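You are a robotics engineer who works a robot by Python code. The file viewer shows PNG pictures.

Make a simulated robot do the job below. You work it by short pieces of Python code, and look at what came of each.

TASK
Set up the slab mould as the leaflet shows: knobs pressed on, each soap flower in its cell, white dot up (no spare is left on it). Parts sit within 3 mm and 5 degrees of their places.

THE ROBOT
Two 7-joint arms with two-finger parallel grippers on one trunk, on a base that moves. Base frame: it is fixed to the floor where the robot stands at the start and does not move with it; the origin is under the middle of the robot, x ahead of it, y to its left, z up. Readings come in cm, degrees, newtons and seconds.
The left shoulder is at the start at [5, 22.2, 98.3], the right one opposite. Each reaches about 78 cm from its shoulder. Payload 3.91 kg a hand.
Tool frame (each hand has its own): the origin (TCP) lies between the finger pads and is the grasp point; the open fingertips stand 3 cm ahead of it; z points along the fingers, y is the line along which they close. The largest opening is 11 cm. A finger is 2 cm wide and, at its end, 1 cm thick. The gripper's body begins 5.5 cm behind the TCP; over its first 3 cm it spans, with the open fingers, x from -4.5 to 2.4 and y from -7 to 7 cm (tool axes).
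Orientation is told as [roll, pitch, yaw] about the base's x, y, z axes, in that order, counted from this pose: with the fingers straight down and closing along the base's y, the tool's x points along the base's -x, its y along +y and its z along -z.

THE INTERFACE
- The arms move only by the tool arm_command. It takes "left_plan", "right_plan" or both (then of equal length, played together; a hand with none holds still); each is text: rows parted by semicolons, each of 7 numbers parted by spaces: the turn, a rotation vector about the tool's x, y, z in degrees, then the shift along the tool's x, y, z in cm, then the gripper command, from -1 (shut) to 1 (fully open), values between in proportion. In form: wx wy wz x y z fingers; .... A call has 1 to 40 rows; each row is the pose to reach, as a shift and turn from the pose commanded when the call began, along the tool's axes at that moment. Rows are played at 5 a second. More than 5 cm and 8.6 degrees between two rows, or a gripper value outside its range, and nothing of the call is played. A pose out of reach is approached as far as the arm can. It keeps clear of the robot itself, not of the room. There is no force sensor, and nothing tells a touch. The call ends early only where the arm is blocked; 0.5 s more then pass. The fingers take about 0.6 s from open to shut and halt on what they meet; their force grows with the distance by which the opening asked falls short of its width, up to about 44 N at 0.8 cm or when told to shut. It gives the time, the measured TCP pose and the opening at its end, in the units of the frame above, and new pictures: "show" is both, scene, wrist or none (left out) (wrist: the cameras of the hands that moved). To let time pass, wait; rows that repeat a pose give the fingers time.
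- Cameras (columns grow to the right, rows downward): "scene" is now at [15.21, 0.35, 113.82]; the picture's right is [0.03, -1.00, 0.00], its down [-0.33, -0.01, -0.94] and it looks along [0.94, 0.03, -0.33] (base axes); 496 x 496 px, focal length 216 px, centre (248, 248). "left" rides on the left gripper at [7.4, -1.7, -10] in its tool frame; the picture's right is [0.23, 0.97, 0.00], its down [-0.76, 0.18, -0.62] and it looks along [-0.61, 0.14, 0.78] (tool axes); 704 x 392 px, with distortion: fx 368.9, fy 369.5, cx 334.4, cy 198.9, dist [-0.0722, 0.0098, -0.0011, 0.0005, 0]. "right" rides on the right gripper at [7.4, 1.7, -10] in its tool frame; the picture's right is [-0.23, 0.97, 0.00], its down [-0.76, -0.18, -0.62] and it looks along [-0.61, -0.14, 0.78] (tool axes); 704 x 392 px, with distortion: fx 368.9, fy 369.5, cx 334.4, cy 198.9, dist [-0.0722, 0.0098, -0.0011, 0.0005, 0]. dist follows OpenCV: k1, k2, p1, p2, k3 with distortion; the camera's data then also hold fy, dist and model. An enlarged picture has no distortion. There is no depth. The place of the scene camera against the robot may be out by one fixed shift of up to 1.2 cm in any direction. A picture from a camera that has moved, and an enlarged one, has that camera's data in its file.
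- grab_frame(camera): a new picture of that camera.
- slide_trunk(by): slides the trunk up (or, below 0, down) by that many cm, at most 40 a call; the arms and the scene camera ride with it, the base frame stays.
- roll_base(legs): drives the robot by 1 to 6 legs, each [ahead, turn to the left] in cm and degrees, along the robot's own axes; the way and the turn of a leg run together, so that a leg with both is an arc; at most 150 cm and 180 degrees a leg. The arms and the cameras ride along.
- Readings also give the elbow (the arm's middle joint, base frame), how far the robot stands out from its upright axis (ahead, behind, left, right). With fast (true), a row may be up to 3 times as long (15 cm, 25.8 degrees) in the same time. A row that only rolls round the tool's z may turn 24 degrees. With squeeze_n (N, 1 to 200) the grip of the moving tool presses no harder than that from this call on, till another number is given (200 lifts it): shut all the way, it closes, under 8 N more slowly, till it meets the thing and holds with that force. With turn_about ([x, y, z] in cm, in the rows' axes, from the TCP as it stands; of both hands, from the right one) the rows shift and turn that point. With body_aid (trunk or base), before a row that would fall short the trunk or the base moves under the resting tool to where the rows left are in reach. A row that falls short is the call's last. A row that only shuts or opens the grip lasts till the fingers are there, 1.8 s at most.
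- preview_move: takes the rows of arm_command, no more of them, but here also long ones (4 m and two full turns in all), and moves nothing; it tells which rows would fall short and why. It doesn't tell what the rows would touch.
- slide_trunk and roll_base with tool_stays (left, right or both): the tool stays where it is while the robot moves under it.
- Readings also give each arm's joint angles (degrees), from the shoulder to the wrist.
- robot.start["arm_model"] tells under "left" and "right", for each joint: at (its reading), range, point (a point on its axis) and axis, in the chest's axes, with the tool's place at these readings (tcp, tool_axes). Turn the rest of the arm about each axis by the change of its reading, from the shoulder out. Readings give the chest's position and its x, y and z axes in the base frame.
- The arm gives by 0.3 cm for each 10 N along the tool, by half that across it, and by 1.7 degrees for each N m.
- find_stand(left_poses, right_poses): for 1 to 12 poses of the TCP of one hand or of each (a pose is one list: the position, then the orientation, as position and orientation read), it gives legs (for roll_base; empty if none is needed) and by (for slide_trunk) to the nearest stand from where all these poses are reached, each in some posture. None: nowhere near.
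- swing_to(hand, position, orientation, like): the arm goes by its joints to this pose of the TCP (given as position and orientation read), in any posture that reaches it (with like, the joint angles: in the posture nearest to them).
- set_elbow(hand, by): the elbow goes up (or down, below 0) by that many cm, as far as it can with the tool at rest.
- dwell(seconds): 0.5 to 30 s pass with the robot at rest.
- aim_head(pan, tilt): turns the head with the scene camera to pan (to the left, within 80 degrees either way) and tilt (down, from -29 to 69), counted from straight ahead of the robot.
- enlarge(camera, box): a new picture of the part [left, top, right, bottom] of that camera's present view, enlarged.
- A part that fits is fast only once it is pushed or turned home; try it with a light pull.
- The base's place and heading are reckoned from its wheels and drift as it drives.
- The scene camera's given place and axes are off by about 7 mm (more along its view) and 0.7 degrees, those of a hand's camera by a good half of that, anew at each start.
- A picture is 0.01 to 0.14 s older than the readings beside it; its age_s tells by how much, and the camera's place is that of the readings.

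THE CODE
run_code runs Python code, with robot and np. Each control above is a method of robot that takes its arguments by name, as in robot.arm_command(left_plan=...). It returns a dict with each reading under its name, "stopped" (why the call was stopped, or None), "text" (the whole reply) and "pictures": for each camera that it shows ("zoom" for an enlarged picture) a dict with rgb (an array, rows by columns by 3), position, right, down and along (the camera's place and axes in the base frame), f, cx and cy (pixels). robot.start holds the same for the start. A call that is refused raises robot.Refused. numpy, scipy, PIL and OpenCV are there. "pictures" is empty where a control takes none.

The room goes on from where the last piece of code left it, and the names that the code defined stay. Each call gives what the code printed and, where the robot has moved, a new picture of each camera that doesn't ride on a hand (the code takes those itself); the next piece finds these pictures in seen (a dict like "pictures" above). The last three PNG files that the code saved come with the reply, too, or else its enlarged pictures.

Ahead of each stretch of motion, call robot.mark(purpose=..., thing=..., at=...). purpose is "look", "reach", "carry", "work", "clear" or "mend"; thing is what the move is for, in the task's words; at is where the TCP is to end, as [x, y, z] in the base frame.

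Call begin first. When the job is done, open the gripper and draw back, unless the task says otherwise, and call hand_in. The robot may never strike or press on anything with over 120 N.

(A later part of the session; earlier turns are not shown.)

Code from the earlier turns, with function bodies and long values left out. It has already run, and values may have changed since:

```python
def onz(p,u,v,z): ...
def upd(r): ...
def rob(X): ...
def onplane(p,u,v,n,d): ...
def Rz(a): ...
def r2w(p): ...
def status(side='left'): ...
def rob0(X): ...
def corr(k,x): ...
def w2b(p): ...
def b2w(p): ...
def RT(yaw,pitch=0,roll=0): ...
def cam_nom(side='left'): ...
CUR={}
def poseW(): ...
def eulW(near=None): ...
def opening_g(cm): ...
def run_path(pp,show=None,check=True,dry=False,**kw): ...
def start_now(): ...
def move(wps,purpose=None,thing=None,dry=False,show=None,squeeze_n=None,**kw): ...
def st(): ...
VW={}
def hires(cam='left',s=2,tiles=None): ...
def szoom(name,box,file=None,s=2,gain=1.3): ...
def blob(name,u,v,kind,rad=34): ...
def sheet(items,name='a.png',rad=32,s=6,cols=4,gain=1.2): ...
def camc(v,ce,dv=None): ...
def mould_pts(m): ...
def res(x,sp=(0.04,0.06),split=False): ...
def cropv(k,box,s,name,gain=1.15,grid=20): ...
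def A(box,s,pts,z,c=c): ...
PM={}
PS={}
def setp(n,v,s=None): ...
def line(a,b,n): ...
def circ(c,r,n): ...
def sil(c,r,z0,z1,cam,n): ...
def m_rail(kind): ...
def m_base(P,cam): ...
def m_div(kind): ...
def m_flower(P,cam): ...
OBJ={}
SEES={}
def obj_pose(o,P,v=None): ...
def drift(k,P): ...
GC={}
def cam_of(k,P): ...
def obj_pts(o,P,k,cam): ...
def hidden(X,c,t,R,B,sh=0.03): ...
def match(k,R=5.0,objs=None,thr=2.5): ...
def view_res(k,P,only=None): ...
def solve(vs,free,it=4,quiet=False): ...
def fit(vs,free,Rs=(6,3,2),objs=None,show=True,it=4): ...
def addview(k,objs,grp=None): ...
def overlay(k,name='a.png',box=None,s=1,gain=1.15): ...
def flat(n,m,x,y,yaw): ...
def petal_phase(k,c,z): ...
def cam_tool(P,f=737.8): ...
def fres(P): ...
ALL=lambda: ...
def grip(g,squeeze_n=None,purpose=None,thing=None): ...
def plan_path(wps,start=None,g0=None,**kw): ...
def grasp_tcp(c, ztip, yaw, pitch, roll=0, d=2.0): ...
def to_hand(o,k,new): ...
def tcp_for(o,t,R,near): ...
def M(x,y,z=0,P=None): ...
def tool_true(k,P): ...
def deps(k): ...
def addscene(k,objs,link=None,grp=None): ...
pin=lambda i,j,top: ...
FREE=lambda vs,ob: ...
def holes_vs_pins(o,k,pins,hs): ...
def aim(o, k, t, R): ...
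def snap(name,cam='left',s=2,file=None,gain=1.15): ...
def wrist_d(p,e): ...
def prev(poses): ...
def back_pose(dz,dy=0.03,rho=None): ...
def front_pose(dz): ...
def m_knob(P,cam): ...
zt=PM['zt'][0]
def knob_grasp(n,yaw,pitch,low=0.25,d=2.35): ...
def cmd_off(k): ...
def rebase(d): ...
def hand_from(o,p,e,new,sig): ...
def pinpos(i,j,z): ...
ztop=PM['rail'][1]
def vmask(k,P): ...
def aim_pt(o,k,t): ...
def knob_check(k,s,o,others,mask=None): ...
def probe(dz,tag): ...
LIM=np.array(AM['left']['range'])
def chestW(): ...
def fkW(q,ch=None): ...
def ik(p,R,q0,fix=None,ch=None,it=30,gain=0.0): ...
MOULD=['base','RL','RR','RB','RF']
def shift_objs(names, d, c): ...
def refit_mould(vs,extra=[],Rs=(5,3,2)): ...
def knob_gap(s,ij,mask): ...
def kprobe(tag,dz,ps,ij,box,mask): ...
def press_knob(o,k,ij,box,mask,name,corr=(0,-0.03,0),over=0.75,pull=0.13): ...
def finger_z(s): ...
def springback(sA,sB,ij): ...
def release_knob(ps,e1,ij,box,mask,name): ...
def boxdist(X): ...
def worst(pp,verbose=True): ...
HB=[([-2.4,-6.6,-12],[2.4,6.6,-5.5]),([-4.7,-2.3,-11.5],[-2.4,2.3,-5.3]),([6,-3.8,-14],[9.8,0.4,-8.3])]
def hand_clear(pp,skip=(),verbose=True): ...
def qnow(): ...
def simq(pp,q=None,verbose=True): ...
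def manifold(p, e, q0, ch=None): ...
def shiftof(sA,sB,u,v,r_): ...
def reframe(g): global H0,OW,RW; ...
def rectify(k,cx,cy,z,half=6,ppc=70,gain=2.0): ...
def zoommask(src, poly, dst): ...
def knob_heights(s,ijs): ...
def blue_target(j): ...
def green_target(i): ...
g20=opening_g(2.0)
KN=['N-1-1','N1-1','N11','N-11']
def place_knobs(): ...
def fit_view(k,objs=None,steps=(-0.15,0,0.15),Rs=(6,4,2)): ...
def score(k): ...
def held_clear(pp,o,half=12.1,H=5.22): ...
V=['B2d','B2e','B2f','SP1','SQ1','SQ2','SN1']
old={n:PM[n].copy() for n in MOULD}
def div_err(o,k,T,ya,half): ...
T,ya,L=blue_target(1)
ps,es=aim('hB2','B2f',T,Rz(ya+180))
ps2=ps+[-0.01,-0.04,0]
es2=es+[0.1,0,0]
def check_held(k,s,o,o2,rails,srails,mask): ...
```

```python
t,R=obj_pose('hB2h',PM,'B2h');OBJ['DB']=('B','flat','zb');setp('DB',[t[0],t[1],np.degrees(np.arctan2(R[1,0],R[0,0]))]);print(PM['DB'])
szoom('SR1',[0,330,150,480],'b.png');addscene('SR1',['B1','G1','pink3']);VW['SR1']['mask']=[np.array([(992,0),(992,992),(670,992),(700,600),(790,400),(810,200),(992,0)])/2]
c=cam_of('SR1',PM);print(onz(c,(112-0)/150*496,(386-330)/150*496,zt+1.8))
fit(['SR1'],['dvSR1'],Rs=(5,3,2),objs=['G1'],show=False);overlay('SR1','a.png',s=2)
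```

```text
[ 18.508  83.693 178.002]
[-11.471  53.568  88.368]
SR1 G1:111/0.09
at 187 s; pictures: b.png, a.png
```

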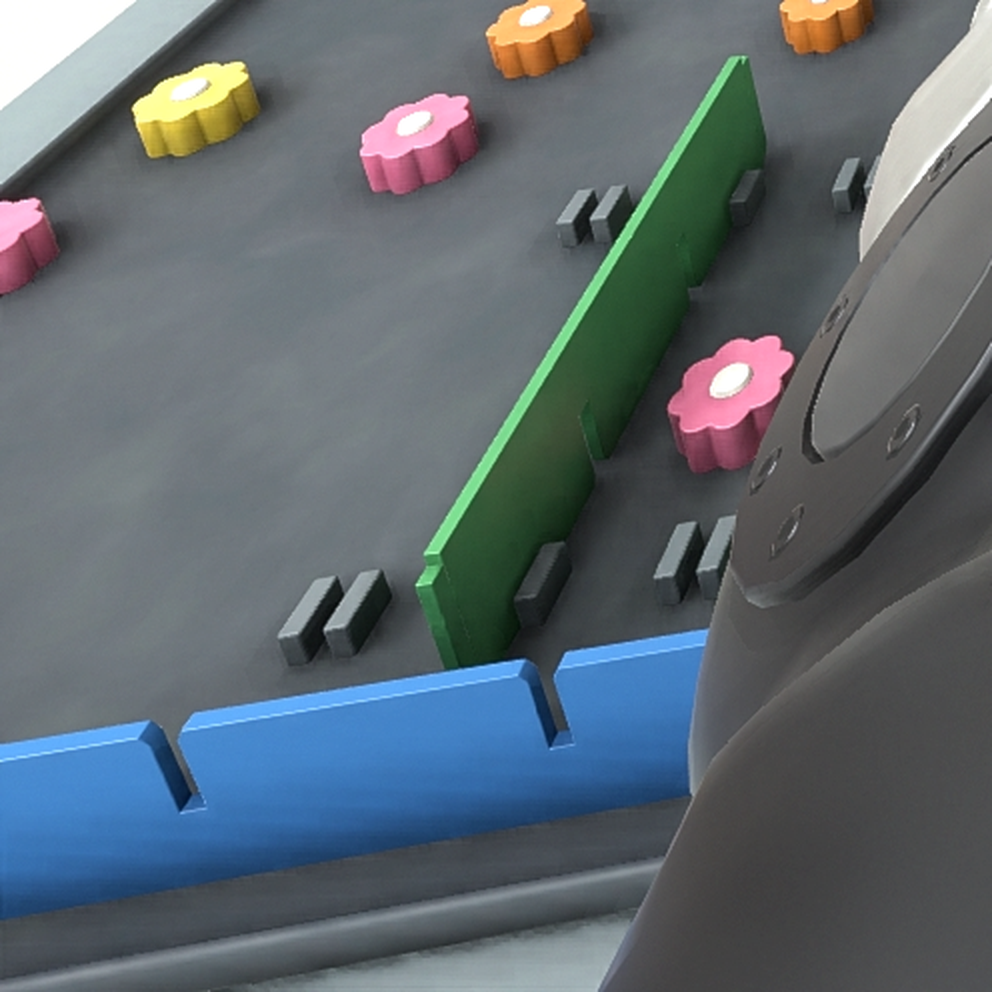

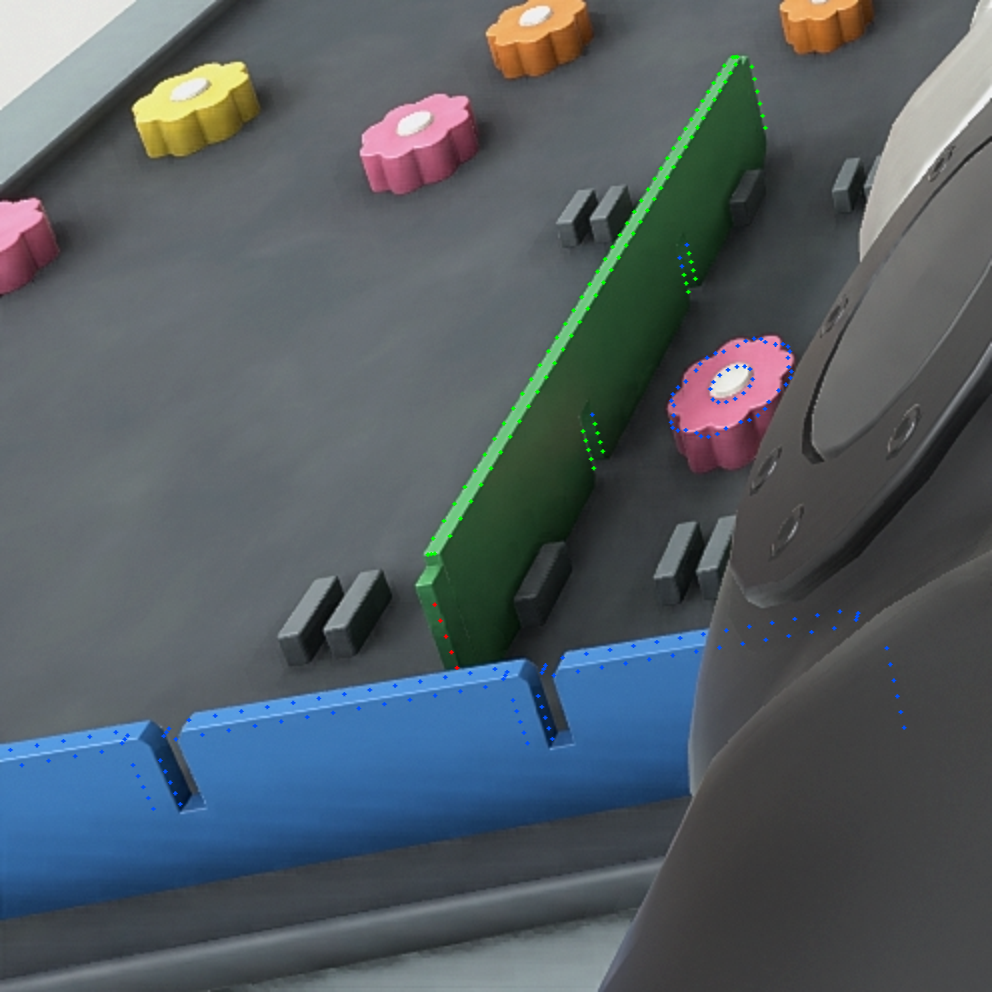

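```python
PM['B1'][:]=[-14.72,42.72,0];PS.pop('B1',None);PS.pop('pink3',None)
c=cam_of('SR1',PM);q=onz(c,730/2,380/2,zt+1.95);PM['pink3'][:2]=q[:2];PM['pink3'][2]=petal_phase('SR1',q,zt+1.78)
fit(['SR1'],['B1','pink3'],Rs=(5,3,2));overlay('SR1','a.png',s=2)
def postures(p,e,n=60,ch=None):
    rng=np.random.default_rng(0);S=[]
    for _ in range(n):
        q,er=ik(np.array(p),RT(*e),rng.uniform(LIM[:,0],LIM[:,1]),ch=ch,it=60)
        if er<0.05 and not any(min(np.abs(q-m[0]).max() for m in mf_)<12 for mf_ in S): S.append(manifold(p,e,q,ch)[1])
    for mf_ in S:
        print('branch',len(mf_))
        for q,E in [mf_[i] for i in sorted(set(np.linspace(0,len(mf_)-1,5).astype(int)))]:print('   ',q.round(0),E.round(1))
    return S
for e in((360,0,0),(180,0,0)):
    print(e);S=postures([PM['B1'][0],PM['B1'][1],98],e)
```

```text
B1 [-14.687  42.686  -0.199] +- [0.022 0.009 0.125]
pink3 [-11.458  53.132  19.883] +- [0.017 0.017 1.082]
SR1 B1:63/0.19 G1:111/0.10 pink3:53/0.16
(360, 0, 0)
branch 35
    [ 22.  77. 146. 129.  92. 107. -33.] [  9.6  56.  108.8]
    [ 57.  83. 115. 129.  88.  98. -33.] [ 10.3  56.4 112.7]
    [ 96.  83.  79. 129.  86.  94. -33.] [ 10.6  56.5 115. ]
    [131.  81.  47. 129.  84.  88. -32.] [ 10.8  56.3 117.7]
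    [167.  64.  22. 129.  74.  69. -28.] [ 10.1  53.8 126.9]
branch 7
    [ -63.   98. -121.  129.   85.   91.  -32.] [ 10.7  56.4 116.4]
    [ -58.   98. -125.  129.   85.   90.  -32.] [ 10.7  56.4 116.8]
    [ -50.   99. -133.  129.   84.   88.  -32.] [ 10.8  56.3 117.6]
    [ -45.  100. -137.  129.   83.   87.  -32.] [ 10.8  56.3 118.1]
    [ -36.  102. -144.  129.   82.   85.  -32.] [ 10.8  56.1 119.4]
branch 36
    [ 170.   61.   21.  129. -108.  -66.  153.] [  9.7  53.1 128.3]
    [140.  79.  39. 129. -97. -86. 148.] [ 10.8  56.2 118.8]
    [100.  83.  75. 129. -94. -93. 147.] [ 10.6  56.5 115.3]
    [ 61.  83. 112. 129. -92. -98. 147.] [ 10.3  56.5 113. ]
    [  21.   77.  146.  129.  -88. -107.  147.] [  9.6  56.  108.8]
branch 8
    [ -65.   97. -119.  129.  -95.  -91.  148.] [ 10.7  56.4 116.3]
    [ -60.   98. -123.  129.  -95.  -90.  148.] [ 10.7  56.4 116.6]
    [ -51.   99. -131.  129.  -96.  -89.  148.] [ 10.7  56.3 117.4]
    [ -43.  100. -139.  129.  -97.  -87.  148.] [ 10.8  56.2 118.4]
    [ -34.  103. -146.  129.  -98.  -84.  148.] [ 10.8  56.  119.9]
(180, 0, 0)
branch 8
    [ -65.   98. -119.  129.   85.   91.  148.] [ 10.7  56.4 116.3]
    [ -61.   98. -123.  129.   85.   90.  148.] [ 10.7  56.4 116.6]
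    [ -52.   99. -131.  129.   84.   89.  148.] [ 10.8  56.3 117.4]
    [ -43.  100. -138.  129.   83.   87.  148.] [ 10.8  56.2 118.4]
    [ -34.  102. -146.  129.   82.   84.  148.] [ 10.8  56.  119.8]
branch 36
    [ 20.  77. 147. 129.  92. 107. 147.] [  9.5  55.9 108.6]
    [ 55.  83. 117. 129.  88.  99. 147.] [ 10.3  56.4 112.6]
    [ 95.  83.  80. 129.  86.  94. 147.] [ 10.6  56.5 115. ]
    [134.  80.  44. 129.  83.  87. 148.] [ 10.8  56.3 118.1]
    [169.  62.  21. 129.  73.  66. 153.] [  9.8  53.3 128. ]
branch 35
    [ 168.   63.   21.  129. -106.  -68.  -28.] [  9.9  53.6 127.4]
    [137.  80.  42. 129. -97. -87. -32.] [ 10.8  56.2 118.4]
    [ 97.  83.  77. 129. -94. -93. -33.] [ 10.6  56.5 115.1]
    [ 63.  83. 110. 129. -92. -98. -33.] [ 10.4  56.5 113.1]
    [  23.   78.  145.  129.  -88. -106.  -33.] [  9.7  56.  109.1]
at 187 s; pictures: a.png
```

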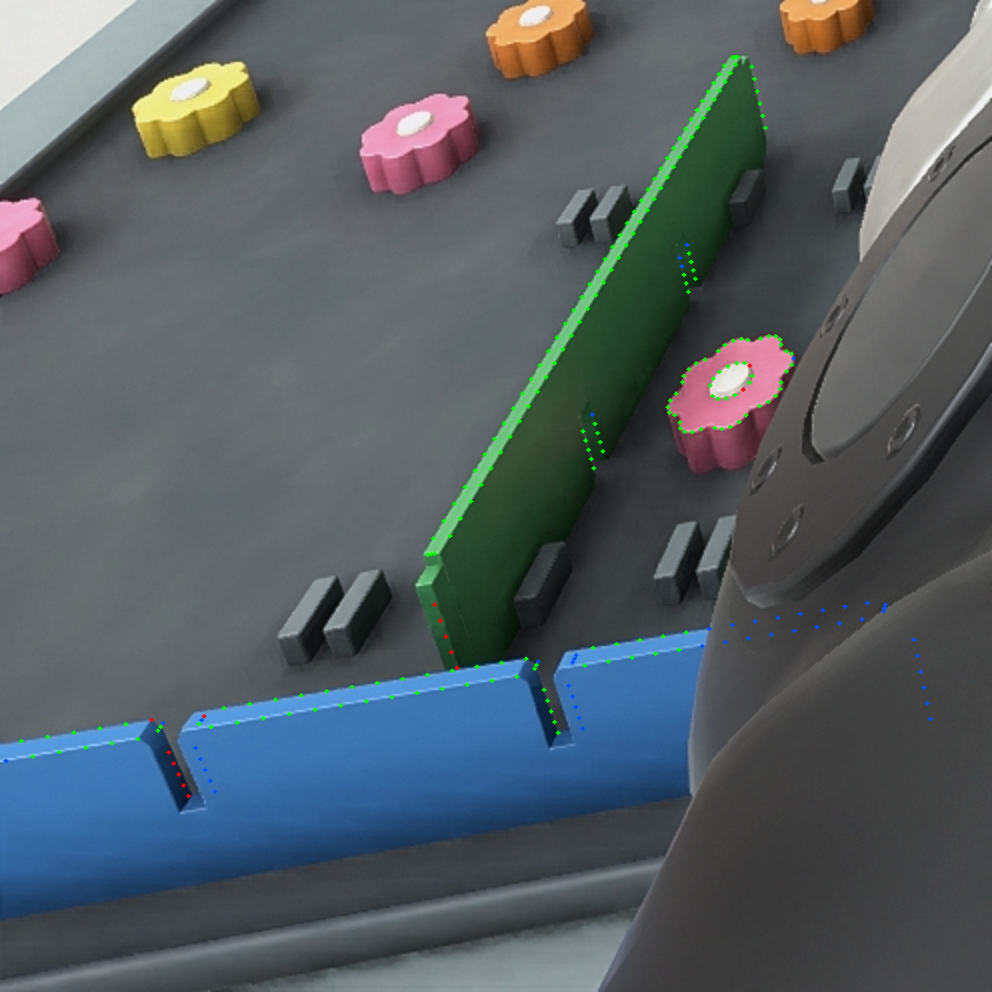

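```python
PM['B1'][:]=[-14.95,42.69,-0.2];fit(['SR1'],['B1'],Rs=(3,2));print(score('SR1'))
def simq2(pp,q,dz=0,verbose=True):
    c,Rc=chestW();ch=(c+[0,0,dz],Rc);out=[]
    for p,e,g in pp:
        q,er=ik(np.array(p),RT(*e),q,ch=ch);pts=fkW(q,ch)[2];out.append((q.copy(),pts[3].copy(),er))
        if verbose: print(np.round(p,1),np.round(q,0),'elb',pts[3].round(1),round(er,2))
    return out
p0,e0=start_now()
for dz,pit in((7,0),(7,10)):
    print('trunk',dz,'pitch',pit)
    eB=(180+PM['B1'][2],pit,0);pgB=grasp_tcp(PM['B1'][:2],zt+5.22-2.9,eB[0],pit,d=1.4)
    W_=[([-6,54,99.5],eB,g20),(pgB+[0,0,5.5],eB,g20)];pp=plan_path(W_,start=(p0+[0,0,dz],e0))
    o=simq2(pp[1::3]+[pp[-1]]+[(pgB+[0,0,h_],eB,0) for h_ in(3,0,3,6,8.5)],qnow(),dz)
    c,Rc=chestW()
    for h_ in(0,8.5):
        er,mf=manifold(pgB+[0,0,h_],eB,o[-4 if h_==0 else -1][0],(c+[0,0,dz],Rc));print(h_,round(er,2),len(mf),mf[0][0].round(),mf[-1][0].round())
```

```text
B1 [-14.985  42.688  -0.143] +- [0.014 0.01  0.119]
(239.05942242296427, 'SR1 B1:79/0.14 G1:111/0.10 pink3:53/0.16')
trunk 7 pitch 0
[ 14.2  78.7 100.3] [ -52.   60.   83.   62. -112.  100.  -60.] elb [ -1.   53.5 113.2] 0.0
[  6.3  69.1 100. ] [ -56.   37.   91.   94. -113.  109.  -54.] elb [ -9.6  46.1 108.8] 0.0
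[-1.6 59.4 99.7] [ -61.   15.   96.  115. -110.  113.  -56.] elb [-15.6  36.3 107.8] 0.0
[-9.4 49.7 98.7] [ -62.   -9.  102.  127. -109.  111.  -69.] elb [-17.2  23.8 107.8] 0.0
[-15.   42.7  97.4] [ -53.  -23.  114.  127. -115.  115.  -89.] elb [-13.8  16.8 105.2] 0.54
[-15.   42.7  97.4] [ -53.  -23.  114.  127. -115.  115.  -89.] elb [-13.8  16.8 105.2] 0.54
[-15.   42.7  94.9] [ -47.  -23.  115.  126. -122.  115.  -93.] elb [-11.9  16.8 102.8] 0.46
[-15.   42.7  91.9] [ -38.  -23.  118.  124. -131.  115. -100.] elb [-8.9 16.7 99.9] 0.02
[-15.   42.7  94.9] [ -47.  -23.  115.  126. -122.  115.  -93.] elb [-11.9  16.8 102.8] 0.46
[-15.   42.7  97.9] [ -54.  -23.  113.  127. -113.  115.  -88.] elb [-14.1  16.8 105.7] 0.54
[-15.   42.7 100.4] [ -60.  -23.  114.  128. -107.  115.  -85.] elb [-15.6  16.8 108. ] 0.47
0 0.01 1 [ -38.  -23.  118.  124. -131.  115. -100.] [ -38.  -23.  118.  124. -131.  115. -100.]
8.5 0.47 1 [ -60.  -23.  114.  128. -107.  115.  -85.] [ -60.  -23.  114.  128. -107.  115.  -85.]
trunk 7 pitch 10
[ 14.2  78.7 100.3] [ -51.   59.   84.   62. -111.  100.  -61.] elb [ -1.2  53.3 112.9] 0.0
[  6.3  69.  100. ] [ -54.   35.   93.   94. -111.  109.  -56.] elb [ -9.7  45.5 108. ] 0.0
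[-1.6 59.3 99.7] [ -56.   13.  101.  113. -107.  113.  -60.] elb [-14.7  35.3 105.7] 0.0
[-9.5 49.7 98.7] [ -57.  -10.  108.  122. -103.  113.  -75.] elb [-16.1  23.4 105.9] 0.01
[-15.2  42.7  97.3] [ -53.  -23.  117.  120. -106.  115.  -92.] elb [-13.8  16.7 105.1] 0.27
[-15.2  42.7  97.3] [ -53.  -23.  117.  120. -106.  115.  -92.] elb [-13.8  16.7 105.1] 0.27
[-15.2  42.7  94.8] [ -47.  -23.  118.  119. -112.  115.  -96.] elb [-12.1  16.7 103. ] 0.11
[-15.2  42.7  91.8] [ -41.  -23.  118.  118. -119.  114. -101.] elb [-10.2  16.8 101. ] 0.0
[-15.2  42.7  94.8] [ -47.  -23.  118.  119. -112.  115.  -96.] elb [-12.1  16.7 103. ] 0.11
[-15.2  42.7  97.8] [ -54.  -23.  117.  121. -104.  115.  -91.] elb [-14.1  16.7 105.6] 0.29
[-15.2  42.7 100.3] [-59. -23. 116. 121. -99. 115. -88.] elb [-15.4  16.7 107.7] 0.31
0 0.0 1 [ -41.  -23.  118.  118. -119.  114. -101.] [ -41.  -23.  118.  118. -119.  114. -101.]
8.5 0.31 1 [-59. -23. 116. 121. -99. 115. -88.] [-59. -23. 116. 121. -99. 115. -88.]
at 187 s; pictures: none, as the robot has not moved
```

```python
def margin(p,e,q0,dz):
    c,Rc=chestW();ch=(c+[0,0,dz],Rc);er,mf=manifold(p,e,q0,ch)
    if er>0.05:return -er,mf[0][0]
    m=[np.minimum(q-LIM[:,0],LIM[:,1]-q).min() for q,E in mf];i=int(np.argmax(m));return m[i],mf[i][0]
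q0=np.array([-50,-18,115,118,-110,110,-90.])
for dz in(7,9.5):
  for pit in(-25,-15,15,25):
    for off in(0,-2,-6):
        eB=(180+PM['B1'][2],pit,0);pg_=grasp_tcp(PM['B1'][:2]+[off,0],zt+5.22-2.9,eB[0],pit,d=1.4)
        m=[margin(pg_+[0,0,h_],eB,q0,dz) for h_ in(0,7)];print(dz,pit,off,[round(x[0],1) for x in m],m[1][1].round())
```

```text
7 -25 0 [np.float64(-0.7), np.float64(-0.4)] [ -63.  -23.   96.  141. -136.  115.  -75.]
7 -25 -2 [np.float64(-0.6), np.float64(-0.7)] [ -61.  -23.   99.  138. -137.  115.  -80.]
7 -25 -6 [np.float64(0.2), np.float64(-0.6)] [ -50.  -23.  112.  131. -144.  115.  -98.]
7 -15 0 [np.float64(-0.3), np.float64(-0.6)] [ -59.  -23.  105.  136. -125.  115.  -80.]
7 -15 -2 [np.float64(0.0), np.float64(-0.7)] [ -58.  -23.  108.  133. -126.  115.  -86.]
7 -15 -6 [np.float64(1.9), np.float64(-0.3)] [ -53.  -23.  116.  126. -131.  115.  -98.]
7 15 0 [np.float64(0.6), np.float64(-0.2)] [-56. -23. 117. 117. -98. 115. -92.]
7 15 -2 [np.float64(0.5), np.float64(0.0)] [-57. -23. 118. 113. -98. 115. -96.]
7 15 -6 [np.float64(2.7), np.float64(0.9)] [ -60.  -22.  117.  104.  -99.  114. -103.]
7 25 0 [np.float64(1.1), np.float64(0.1)] [-56. -23. 117. 110. -90. 115. -95.]
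7 25 -2 [np.float64(1.1), np.float64(0.4)] [-59. -23. 116. 105. -89. 114. -98.]
7 25 -6 [np.float64(3.2), np.float64(1.1)] [ -65.  -22.  111.   96.  -88.  111. -106.]
9.5 -25 0 [np.float64(-0.7), np.float64(-0.7)] [ -66.  -23.   87.  139. -138.  109.  -70.]
9.5 -25 -2 [np.float64(-1.2), np.float64(-1.0)] [ -52.  -23.  100.  136. -146.  115.  -86.]
9.5 -25 -6 [np.float64(-0.7), np.float64(0.0)] [ -41.  -23.  116.  131. -153.  114. -104.]
9.5 -15 0 [np.float64(1.4), np.float64(-0.8)] [ -53.  -23.  104.  135. -133.  115.  -84.]
9.5 -15 -2 [np.float64(2.1), np.float64(-0.8)] [ -50.  -23.  109.  131. -135.  115.  -91.]
9.5 -15 -6 [np.float64(3.7), np.float64(0.0)] [ -46.  -23.  118.  126. -138.  114. -102.]
9.5 15 0 [np.float64(0.6), np.float64(-0.1)] [ -51.  -23.  118.  117. -104.  115.  -95.]
9.5 15 -2 [np.float64(1.4), np.float64(0.2)] [ -52.  -23.  118.  112. -104.  115.  -99.]
9.5 15 -6 [np.float64(3.6), np.float64(1.3)] [ -56.  -22.  117.  103. -103.  113. -105.]
9.5 25 0 [np.float64(2.0), np.float64(0.2)] [-52. -23. 117. 109. -95. 115. -98.]
9.5 25 -2 [np.float64(2.0), np.float64(0.4)] [ -54.  -22.  117.  104.  -95.  115. -101.]
9.5 25 -6 [np.float64(3.9), np.float64(1.8)] [ -61.  -21.  112.   95.  -92.  111. -108.]
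at 187 s; pictures: none, as the robot has not moved
```

```python
pL=p0+[0,-0.3,7.0];eL=(178,8,0);qL,er=ik(pL,RT(*eL),qnow());print(qL.round(),er,wrist_d(pL,eL))
def jlin(qa,qb,n=21,verbose=False):
    P=[];
    for t in np.linspace(0,1,n):
        x,Tm,pts,_=fkW(qa+(qb-qa)*t);G_=np.concatenate([np.array(np.meshgrid(*zip(lo,hi))).reshape(3,-1).T for lo,hi in HB]+[np.array([[0,0,3.]])]);Y=G_@Tm.T+x
        P.append(np.r_[x,Y[:,1].max(),Y[:,2].min(),pts[3][2],np.degrees(np.arccos(-Tm[2,2]))])
    P=np.array(P);a,b=P[0,:3],P[-1,:3];u=(b-a)/np.linalg.norm(b-a);dev=np.linalg.norm(np.cross(P[:,:3]-a,u),axis=1).max()
    if verbose:print(P[::2].round(1))
    return dict(dev=dev.round(1),ymax=P[:,3].max().round(1),zmin=P[:,4].min().round(1),elbmin=P[:,5].min().round(1),tilt=P[:,6].max().round(0))
for pI in([8,81,101],[3,79,101],[-2,75,101],[-5,70,101]):
    eI=(180,0,0);q,er=ik(np.array(pI,float),RT(*eI),np.array([90,80,80,60,80,95,-70.]),it=80);er,mf=manifold(pI,eI,q);print(pI,round(wrist_d(pI,eI),1),len(mf))
    for q,E in mf[::8]:print('   ',q.round(),E.round(1),jlin(qL,q))
```

```text
[ -51.   82.   89.   32. -117.  102.  -70.] 0.0012339897873591354 57.40282036854603
[8, 81, 101] 54.6 30
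code144:7: RuntimeWarning: invalid value encountered in arccos
  P.append(np.r_[x,Y[:,1].max(),Y[:,2].min(),pts[3][2],np.degrees(np.arccos(-Tm[2,2]))])
    [  51.   70.   81.   51.  132.  114. -110.] [ 15.9  55.3 109.5] {'dev': np.float64(35.4), 'ymax': np.float64(90.2), 'zmin': np.float64(97.5), 'elbmin': np.float64(108.4), 'tilt': np.float64(nan)}
    [  86.   67.   76.   51.  102.  102. -117.] [ 18.9  54.9 114.3] {'dev': np.float64(35.4), 'ymax': np.float64(90.2), 'zmin': np.float64(97.5), 'elbmin': np.float64(108.9), 'tilt': np.float64(nan)}
    [ 120.   64.   77.   51.   72.   88. -116.] [ 18.8  54.2 120.6] {'dev': np.float64(35.1), 'ymax': np.float64(90.2), 'zmin': np.float64(97.5), 'elbmin': np.float64(108.9), 'tilt': np.float64(nan)}
    [ 151.   61.   81.   51.   39.   75. -107.] [ 15.1  53.6 125.8] {'dev': np.float64(34.5), 'ymax': np.float64(90.2), 'zmin': np.float64(97.5), 'elbmin': np.float64(109.0), 'tilt': np.float64(nan)}
[3, 79, 101] 53.0 29
    [  48.   70.   90.   59.  125.  115. -121.] [ 15.3  55.3 108.9] {'dev': np.float64(36.6), 'ymax': np.float64(90.2), 'zmin': np.float64(97.5), 'elbmin': np.float64(108.3), 'tilt': np.float64(nan)}
    [  85.   69.   79.   59.  100.  103. -126.] [ 18.1  55.1 114.1] {'dev': np.float64(37.2), 'ymax': np.float64(90.2), 'zmin': np.float64(97.5), 'elbmin': np.float64(109.2), 'tilt': np.float64(nan)}
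    [ 121.   65.   72.   59.   74.   88. -125.] [ 18.2  54.4 120.7] {'dev': np.float64(37.1), 'ymax': np.float64(90.2), 'zmin': np.float64(97.5), 'elbmin': np.float64(109.2), 'tilt': np.float64(nan)}
    [ 154.   60.   72.   59.   43.   74. -117.] [ 14.4  53.4 126.7] {'dev': np.float64(36.3), 'ymax': np.float64(90.2), 'zmin': np.float64(97.5), 'elbmin': np.float64(108.9), 'tilt': np.float64(nan)}
[-2, 75, 101] 49.9 27
    [  52.   69.   95.   71.  114.  114. -136.] [ 15.9  55.2 109. ] {'dev': np.float64(37.8), 'ymax': np.float64(90.2), 'zmin': np.float64(97.5), 'elbmin': np.float64(108.1), 'tilt': np.float64(nan)}
    [  90.   68.   79.   71.   94.  100. -140.] [ 18.3  55.1 114.9] {'dev': np.float64(38.8), 'ymax': np.float64(90.2), 'zmin': np.float64(97.5), 'elbmin': np.float64(109.3), 'tilt': np.float64(nan)}
    [ 127.   64.   67.   71.   72.   85. -137.] [ 17.9  54.2 122.1] {'dev': np.float64(38.9), 'ymax': np.float64(90.2), 'zmin': np.float64(97.5), 'elbmin': np.float64(109.1), 'tilt': np.float64(nan)}
    [ 160.   56.   64.   71.   44.   69. -127.] [ 13.5  52.4 129. ] {'dev': np.float64(38.0), 'ymax': np.float64(90.2), 'zmin': np.float64(97.5), 'elbmin': np.float64(108.4), 'tilt': np.float64(nan)}
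[-5, 70, 101] 45.9 27
    [  55.   67.   97.   85.  107.  114. -150.] [ 16.9  54.9 108.7] {'dev': np.float64(38.3), 'ymax': np.float64(90.2), 'zmin': np.float64(97.5), 'elbmin': np.float64(107.6), 'tilt': np.float64(nan)}
    [  93.   67.   78.   85.   90.   99. -152.] [ 19.1  54.8 115.3] {'dev': np.float64(39.7), 'ymax': np.float64(90.2), 'zmin': np.float64(97.5), 'elbmin': np.float64(108.9), 'tilt': np.float64(nan)}
    [ 130.   61.   64.   85.   71.   82. -149.] [ 18.5  53.6 123.4] {'dev': np.float64(40.0), 'ymax': np.float64(90.2), 'zmin': np.float64(97.5), 'elbmin': np.float64(108.6), 'tilt': np.float64(nan)}
    [ 162.   51.   60.   85.   45.   64. -137.] [ 13.5  51.  131.3] {'dev': np.float64(39.2), 'ymax': np.float64(90.2), 'zmin': np.float64(97.5), 'elbmin': np.float64(107.6), 'tilt': np.float64(nan)}
at 187 s; pictures: none, as the robot has not moved
```

```python
def chest_if(dh,dz):
    c,Rc=chestW();return c+[0,0,dz],Rz(dh)@Rc
def margin(p,e,q0,ch):
    er,mf=manifold(p,e,q0,ch)
    if er>0.05:return -er,mf[0][0]
    m=[np.minimum(q-LIM[:,0],LIM[:,1]-q).min() for q,E in mf];i=int(np.argmax(m));return m[i],mf[i][0]
print(fkW(qnow())[3][0])
for dh in(8,12):
  for dz in(6,8):
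    ch=chest_if(dh,dz)
    for pit in(0,10):
        eB=(180+PM['B1'][2],pit,0);pg_=grasp_tcp(PM['B1'][:2],zt+5.22-2.9,eB[0],pit,d=1.4)
        m=[margin(pg_+[0,0,h_],eB,q0,ch) for h_ in(0,7)];print(dh,dz,pit,[round(float(x[0]),1) for x in m],m[0][1].round(),m[1][1].round())
    print('shoulder',ch[0]+ch[1]@[5,22.22,0])
```

```text
[-0.001 -1.     0.   ]
8 6 0 [1.8, 2.7] [ -47.  -21.  103.  131. -124.  111.  -89.] [ -62.  -19.  106.  135. -106.  112.  -79.]
8 6 10 [2.6, 3.6] [ -47.  -20.  107.  125. -114.  112.  -93.] [-62. -19. 108. 128. -96. 111. -83.]
shoulder [  5.985  27.176 120.48 ]
8 8 0 [1.7, 2.9] [ -41.  -21.  105.  130. -131.  112.  -94.] [ -61.  -20.  102.  134. -109.  109.  -80.]
8 8 10 [2.6, 3.2] [ -42.  -20.  108.  123. -119.  112.  -96.] [ -58.  -20.  107.  128. -101.  111.  -85.]
shoulder [  5.985  27.176 122.48 ]
12 6 0 [4.4, 2.1] [ -50.  -19.   97.  134. -123.  110.  -85.] [ -62.  -15.  103.  138. -105.  113.  -75.]
12 6 10 [4.6, 3.8] [ -49.  -18.  101.  128. -113.  110.  -89.] [-62. -16. 105. 131. -96. 110. -80.]
shoulder [  4.397  27.252 120.48 ]
12 8 0 [3.5, 4.9] [ -45.  -19.   97.  132. -129.  110.  -89.] [ -61.  -16.   99.  137. -110.  110.  -77.]
12 8 10 [4.2, 4.6] [ -44.  -19.  102.  126. -119.  110.  -93.] [ -61.  -17.  101.  131. -100.  108.  -81.]
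shoulder [  4.397  27.252 122.48 ]
at 187 s; pictures: none, as the robot has not moved
```

```python
r=grip(g20,purpose='clear',thing='first blue divider');st()
robot.mark(purpose='clear',thing='first blue divider',at=[round(float(a),2) for a in w2b(p0+[0,0,7.5])])
r=upd(robot.slide_trunk(by=7.5));CUR['cmd']=None;print(r['stopped']);st()
snap('B2i',file='a.png');szoom('SQ5',[195,265,305,375],'b.png')
```

```text
t 187.1 TCP [18.272 83.794 93.51 ] ypr [178.045   9.8     0.3  ] open 2.02 q [-45.3, 78.6, 67.3, 31.1, -103.2, 91.1, -71.1] elb [  6.55   56.529 111.   ] chest [  4.108   4.498 114.47 ] base [31.33, -35.79, -79.6]
None
t 188.6 TCP [ 18.35   83.668 100.99 ] ypr [178.045   9.9     0.2  ] open 2.02 q [-45.7, 78.2, 68.0, 31.9, -103.4, 91.1, -70.7] elb [  6.26   56.114 118.18 ] chest [  4.138   4.553 121.85 ] base [31.33, -35.79, -79.6]
at 189 s; pictures: scene, a.png, b.png
```

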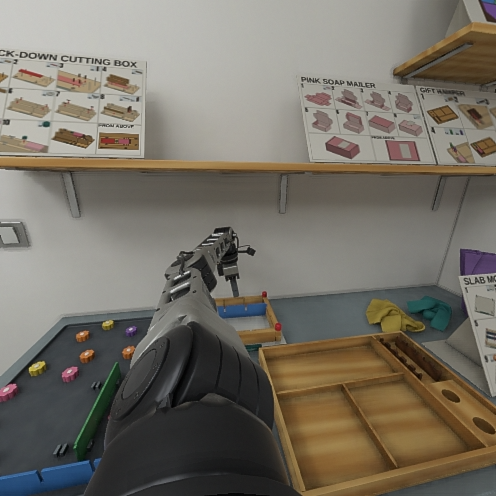

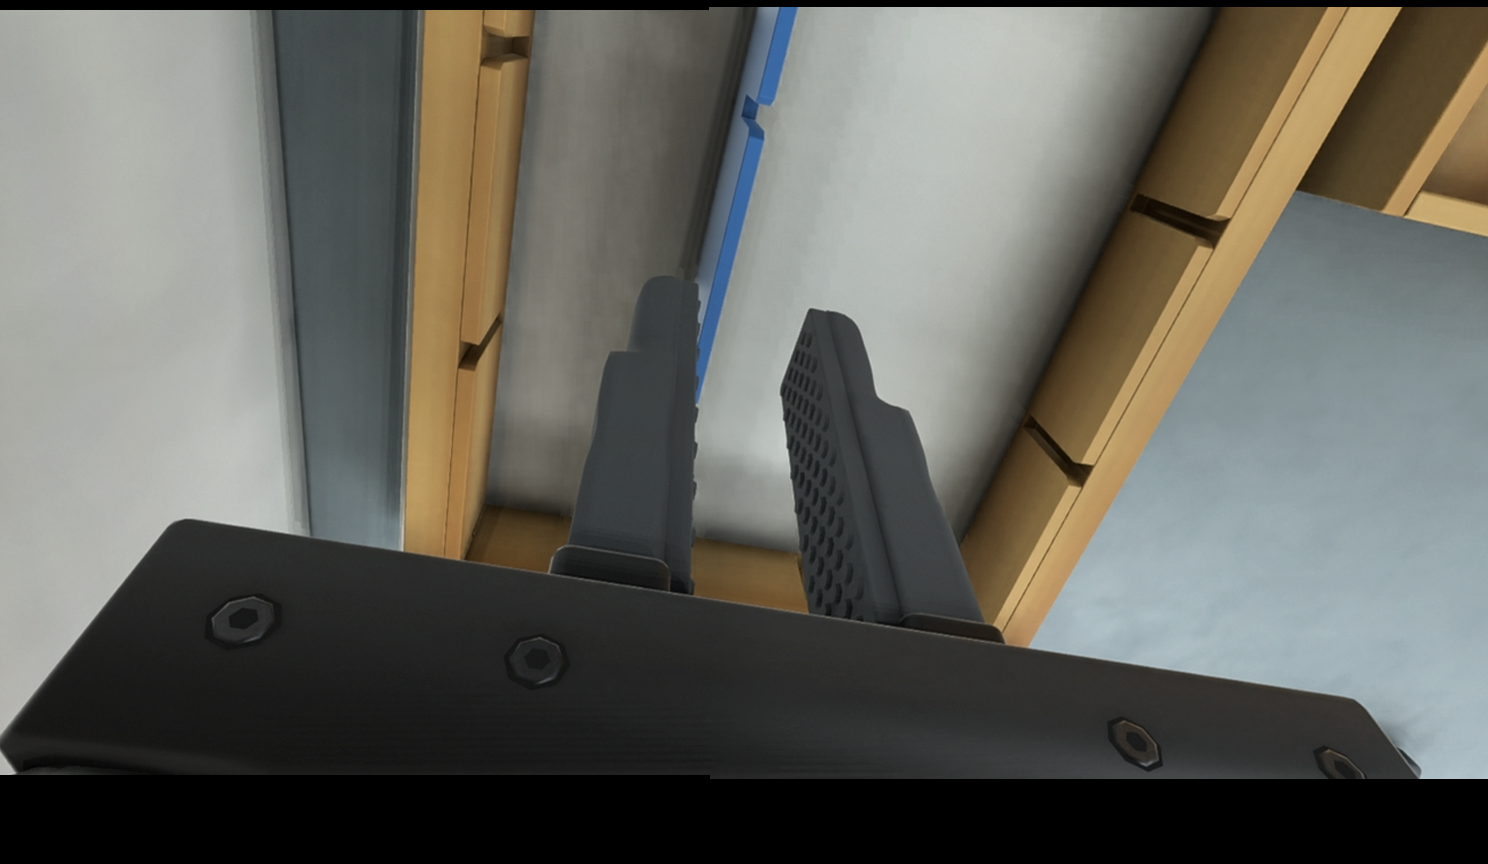

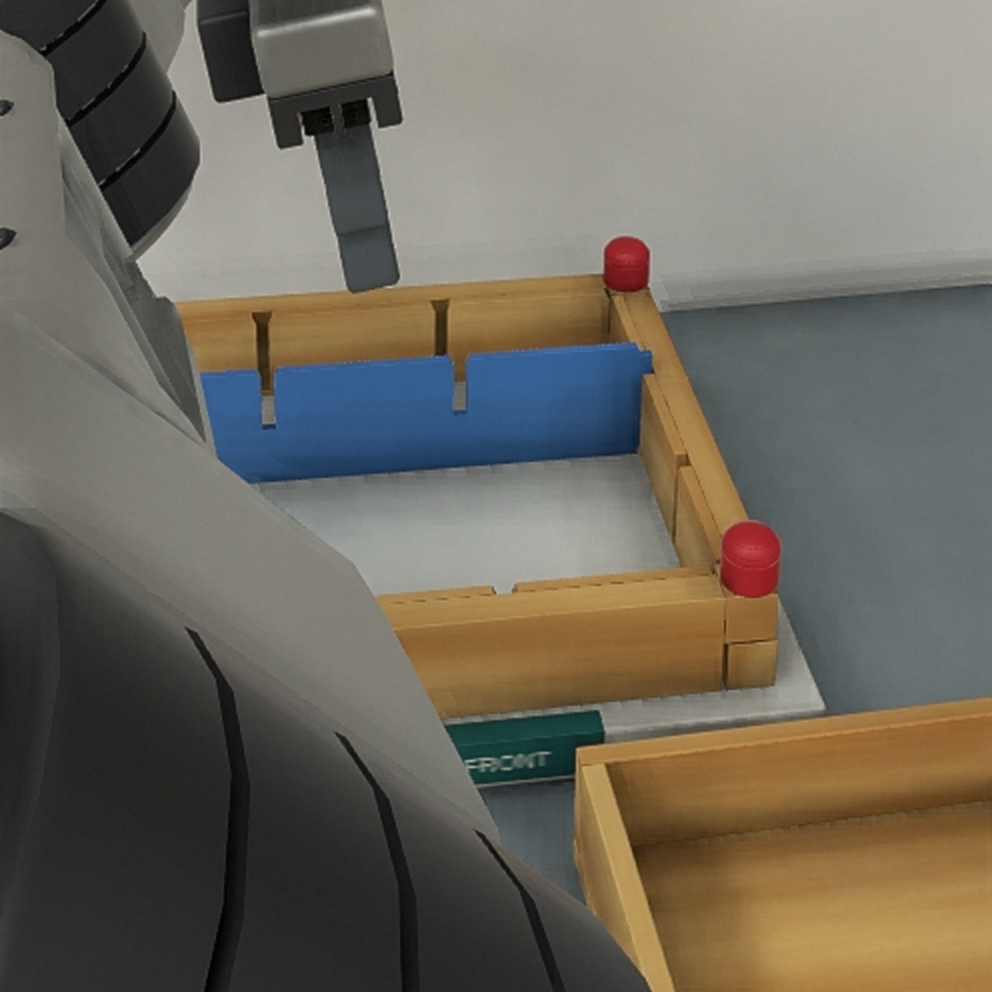

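```python
c,_=chestW();pn=c+Rz(12)@(poseW()[0]-c)
robot.mark(purpose='reach',thing='second blue divider',at=[round(float(a),2) for a in w2b(pn)])
r=upd(robot.roll_base(legs=[[0,12]]));CUR['cmd']=None;print(r['stopped']);st()
snap('T6',file='a.png');szoom('SS1',[235,275,345,385],'b.png');szoom('SS2',[20,295,220,495],'c.png')
```

```text
None
t 190.1 TCP [  1.242  84.913 101.02 ] ypr [190.145   9.8     0.4  ] open 2.02 q [-45.7, 78.5, 67.9, 31.5, -103.3, 91.2, -70.9] elb [ -4.593  55.717 118.57 ] chest [  4.215   4.641 121.88 ] base [31.26, -35.61, -67.1]
at 190 s; pictures: scene, a.png, b.png, c.png
```

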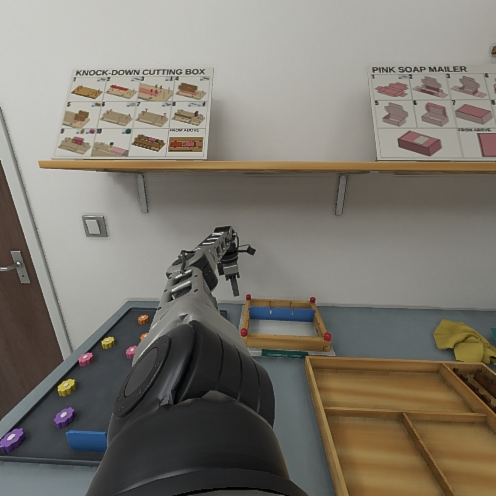

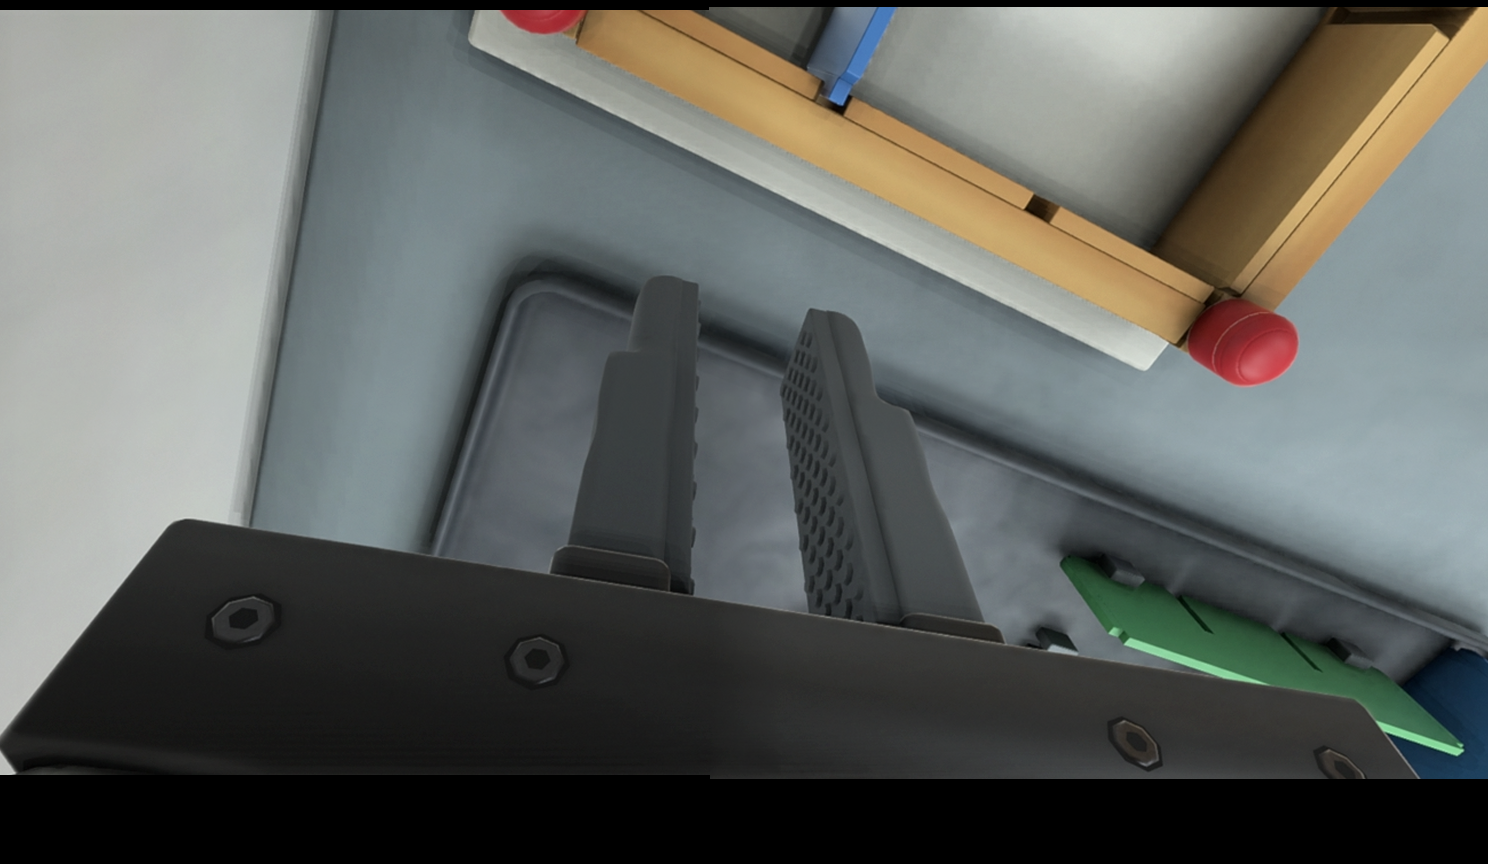

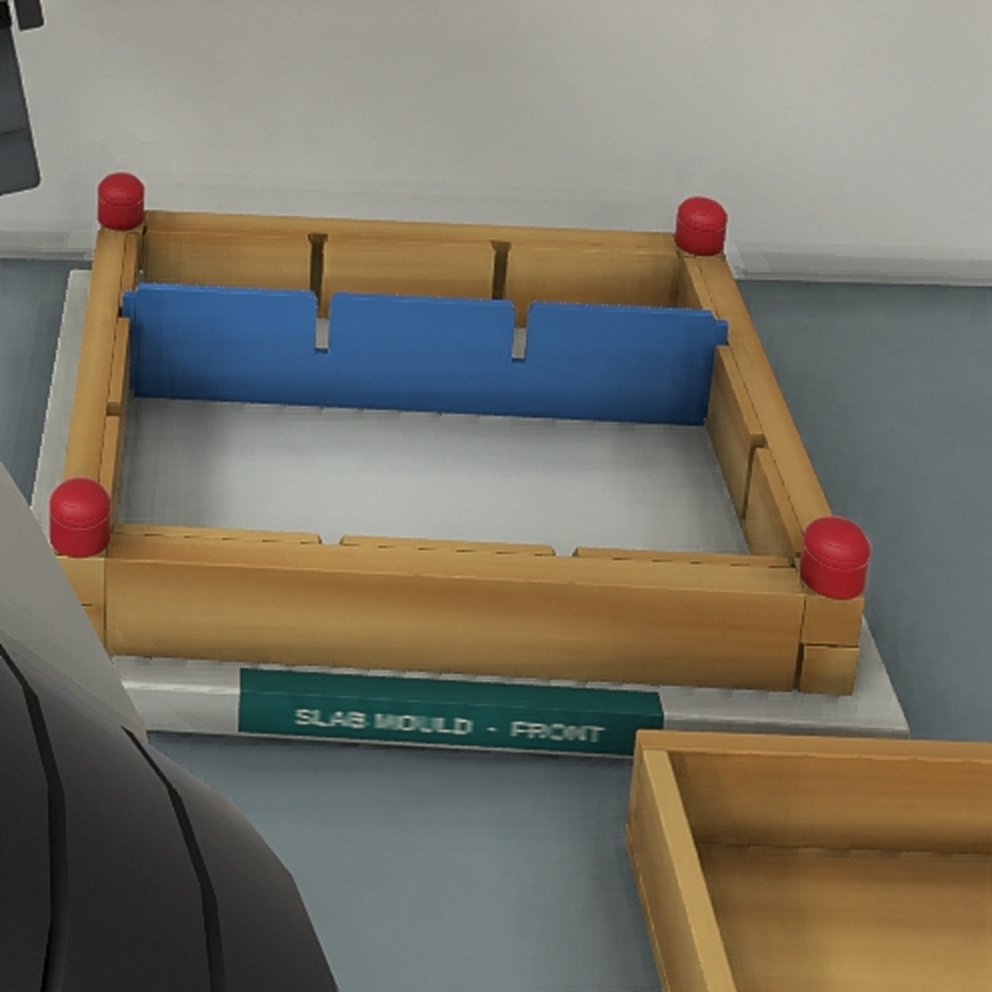

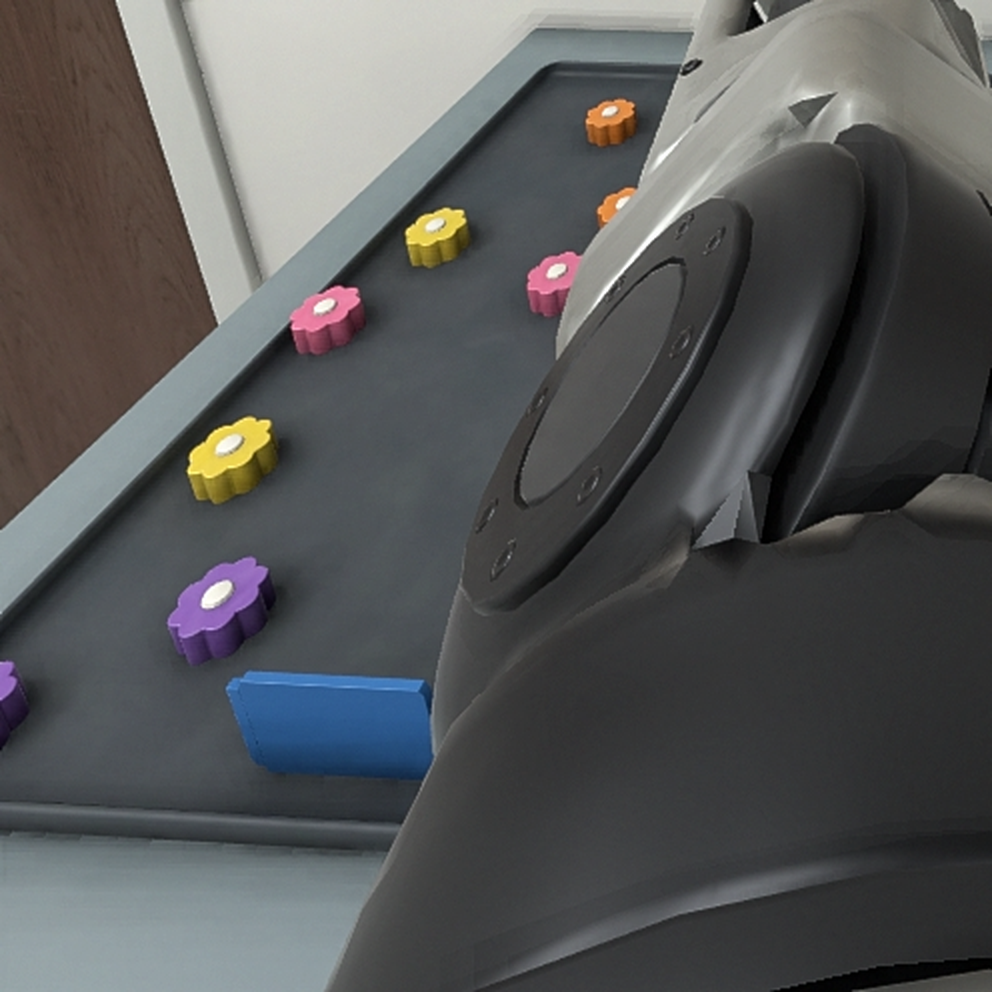

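```python
GC['g6']=[4.2,4.6,0];setp('g6',[0,0,0],[.5,.5,1])
addview('T6',['RL','N-1-1','G2','base'],'g6');PS['dvT6']=PS['dvB2f']
addscene('SS1',['RL','RR','RF','RB','base','DB']+KN,None,'g6');addscene('SS2',['B1','yellow1','yellow2','pink1','purple2','orange3'],None,'g6')
VW['SS1']['mask']=[np.array(p)/2 for p in([(0,455),(150,730),(340,992),(0,992)],[(632,728),(992,735),(992,992),(640,992)])]
VW['SS2']['mask']=[np.array([(700,0),(992,0),(992,992),(320,992),(428,760),(428,680),(555,340),(640,190)])/2]
c=cam_of('SS1',PM)
for (u,v),ij in (((79,515),(-1,-1)),((121,200),(-1,1)),((701,225),(1,1)),((836,556),(1,-1))):print(onz(c,u/2,v/2,PM['zb'][0]+ztop+1)-pinpos(*ij,ztop+1))
fit(['SS1','SS2'],['g6','dvSS1','dvSS2'],Rs=(12,8,5,3,2));fit_view('T6')
V=['T6','SS1','SS2'];fit(V,['g6']+['dv'+k for k in V],Rs=(3,2))
overlay('T6','a.png');overlay('SS1','b.png',s=2);overlay('SS2','c.png',s=2)
```

```text
[-0.198  0.028  0.   ]
[-0.212  0.001  0.   ]
[-0.227  0.032  0.   ]
[-0.143  0.04   0.   ]
g6 [-0.02  -0.122 -0.148] +- [0.072 0.051 0.058]
dvSS1 [-0.001  0.02  -0.001  0.012 -0.036  0.007] +- [0.053 0.049 0.042 0.032 0.038 0.054]
dvSS2 [ 0.001 -0.022 -0.018 -0.01  -0.013 -0.009] +- [0.053 0.049 0.053 0.039 0.048 0.054]
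T6 dv [ 0.066  0.003  0.02   0.02  -0.111 -0.08 ] T6 RL:107/0.32 N-1-1:44/0.47 G2:74/0.32 base:35/0.31
g6 [-0.02  -0.121 -0.167] +- [0.067 0.047 0.048]
dvT6 [ 0.039  0.001  0.02   0.021 -0.109 -0.061] +- [0.066 0.049 0.025 0.057 0.067 0.05 ]
dvSS1 [-0.007  0.021 -0.001  0.012 -0.034  0.024] +- [0.051 0.047 0.042 0.032 0.038 0.046]
dvSS2 [-0.003 -0.023 -0.018 -0.012 -0.01   0.006] +- [0.052 0.047 0.053 0.039 0.047 0.048]
T6 RL:107/0.32 N-1-1:44/0.47 G2:74/0.32 base:35/0.31
SS1 RL:117/0.28 RR:114/0.10 RF:103/0.31 RB:125/0.30 base:39/0.32 DB:107/0.39 N-1-1:38/0.49 N1-1:44/0.62 N11:44/0.30 N-11:44/0.49
SS2 B1:39/0.15 yellow1:54/0.19 yellow2:54/0.14 pink1:54/0.16 purple2:54/0.20 orange3:54/0.23
at 190 s; pictures: a.png, b.png, c.png
```

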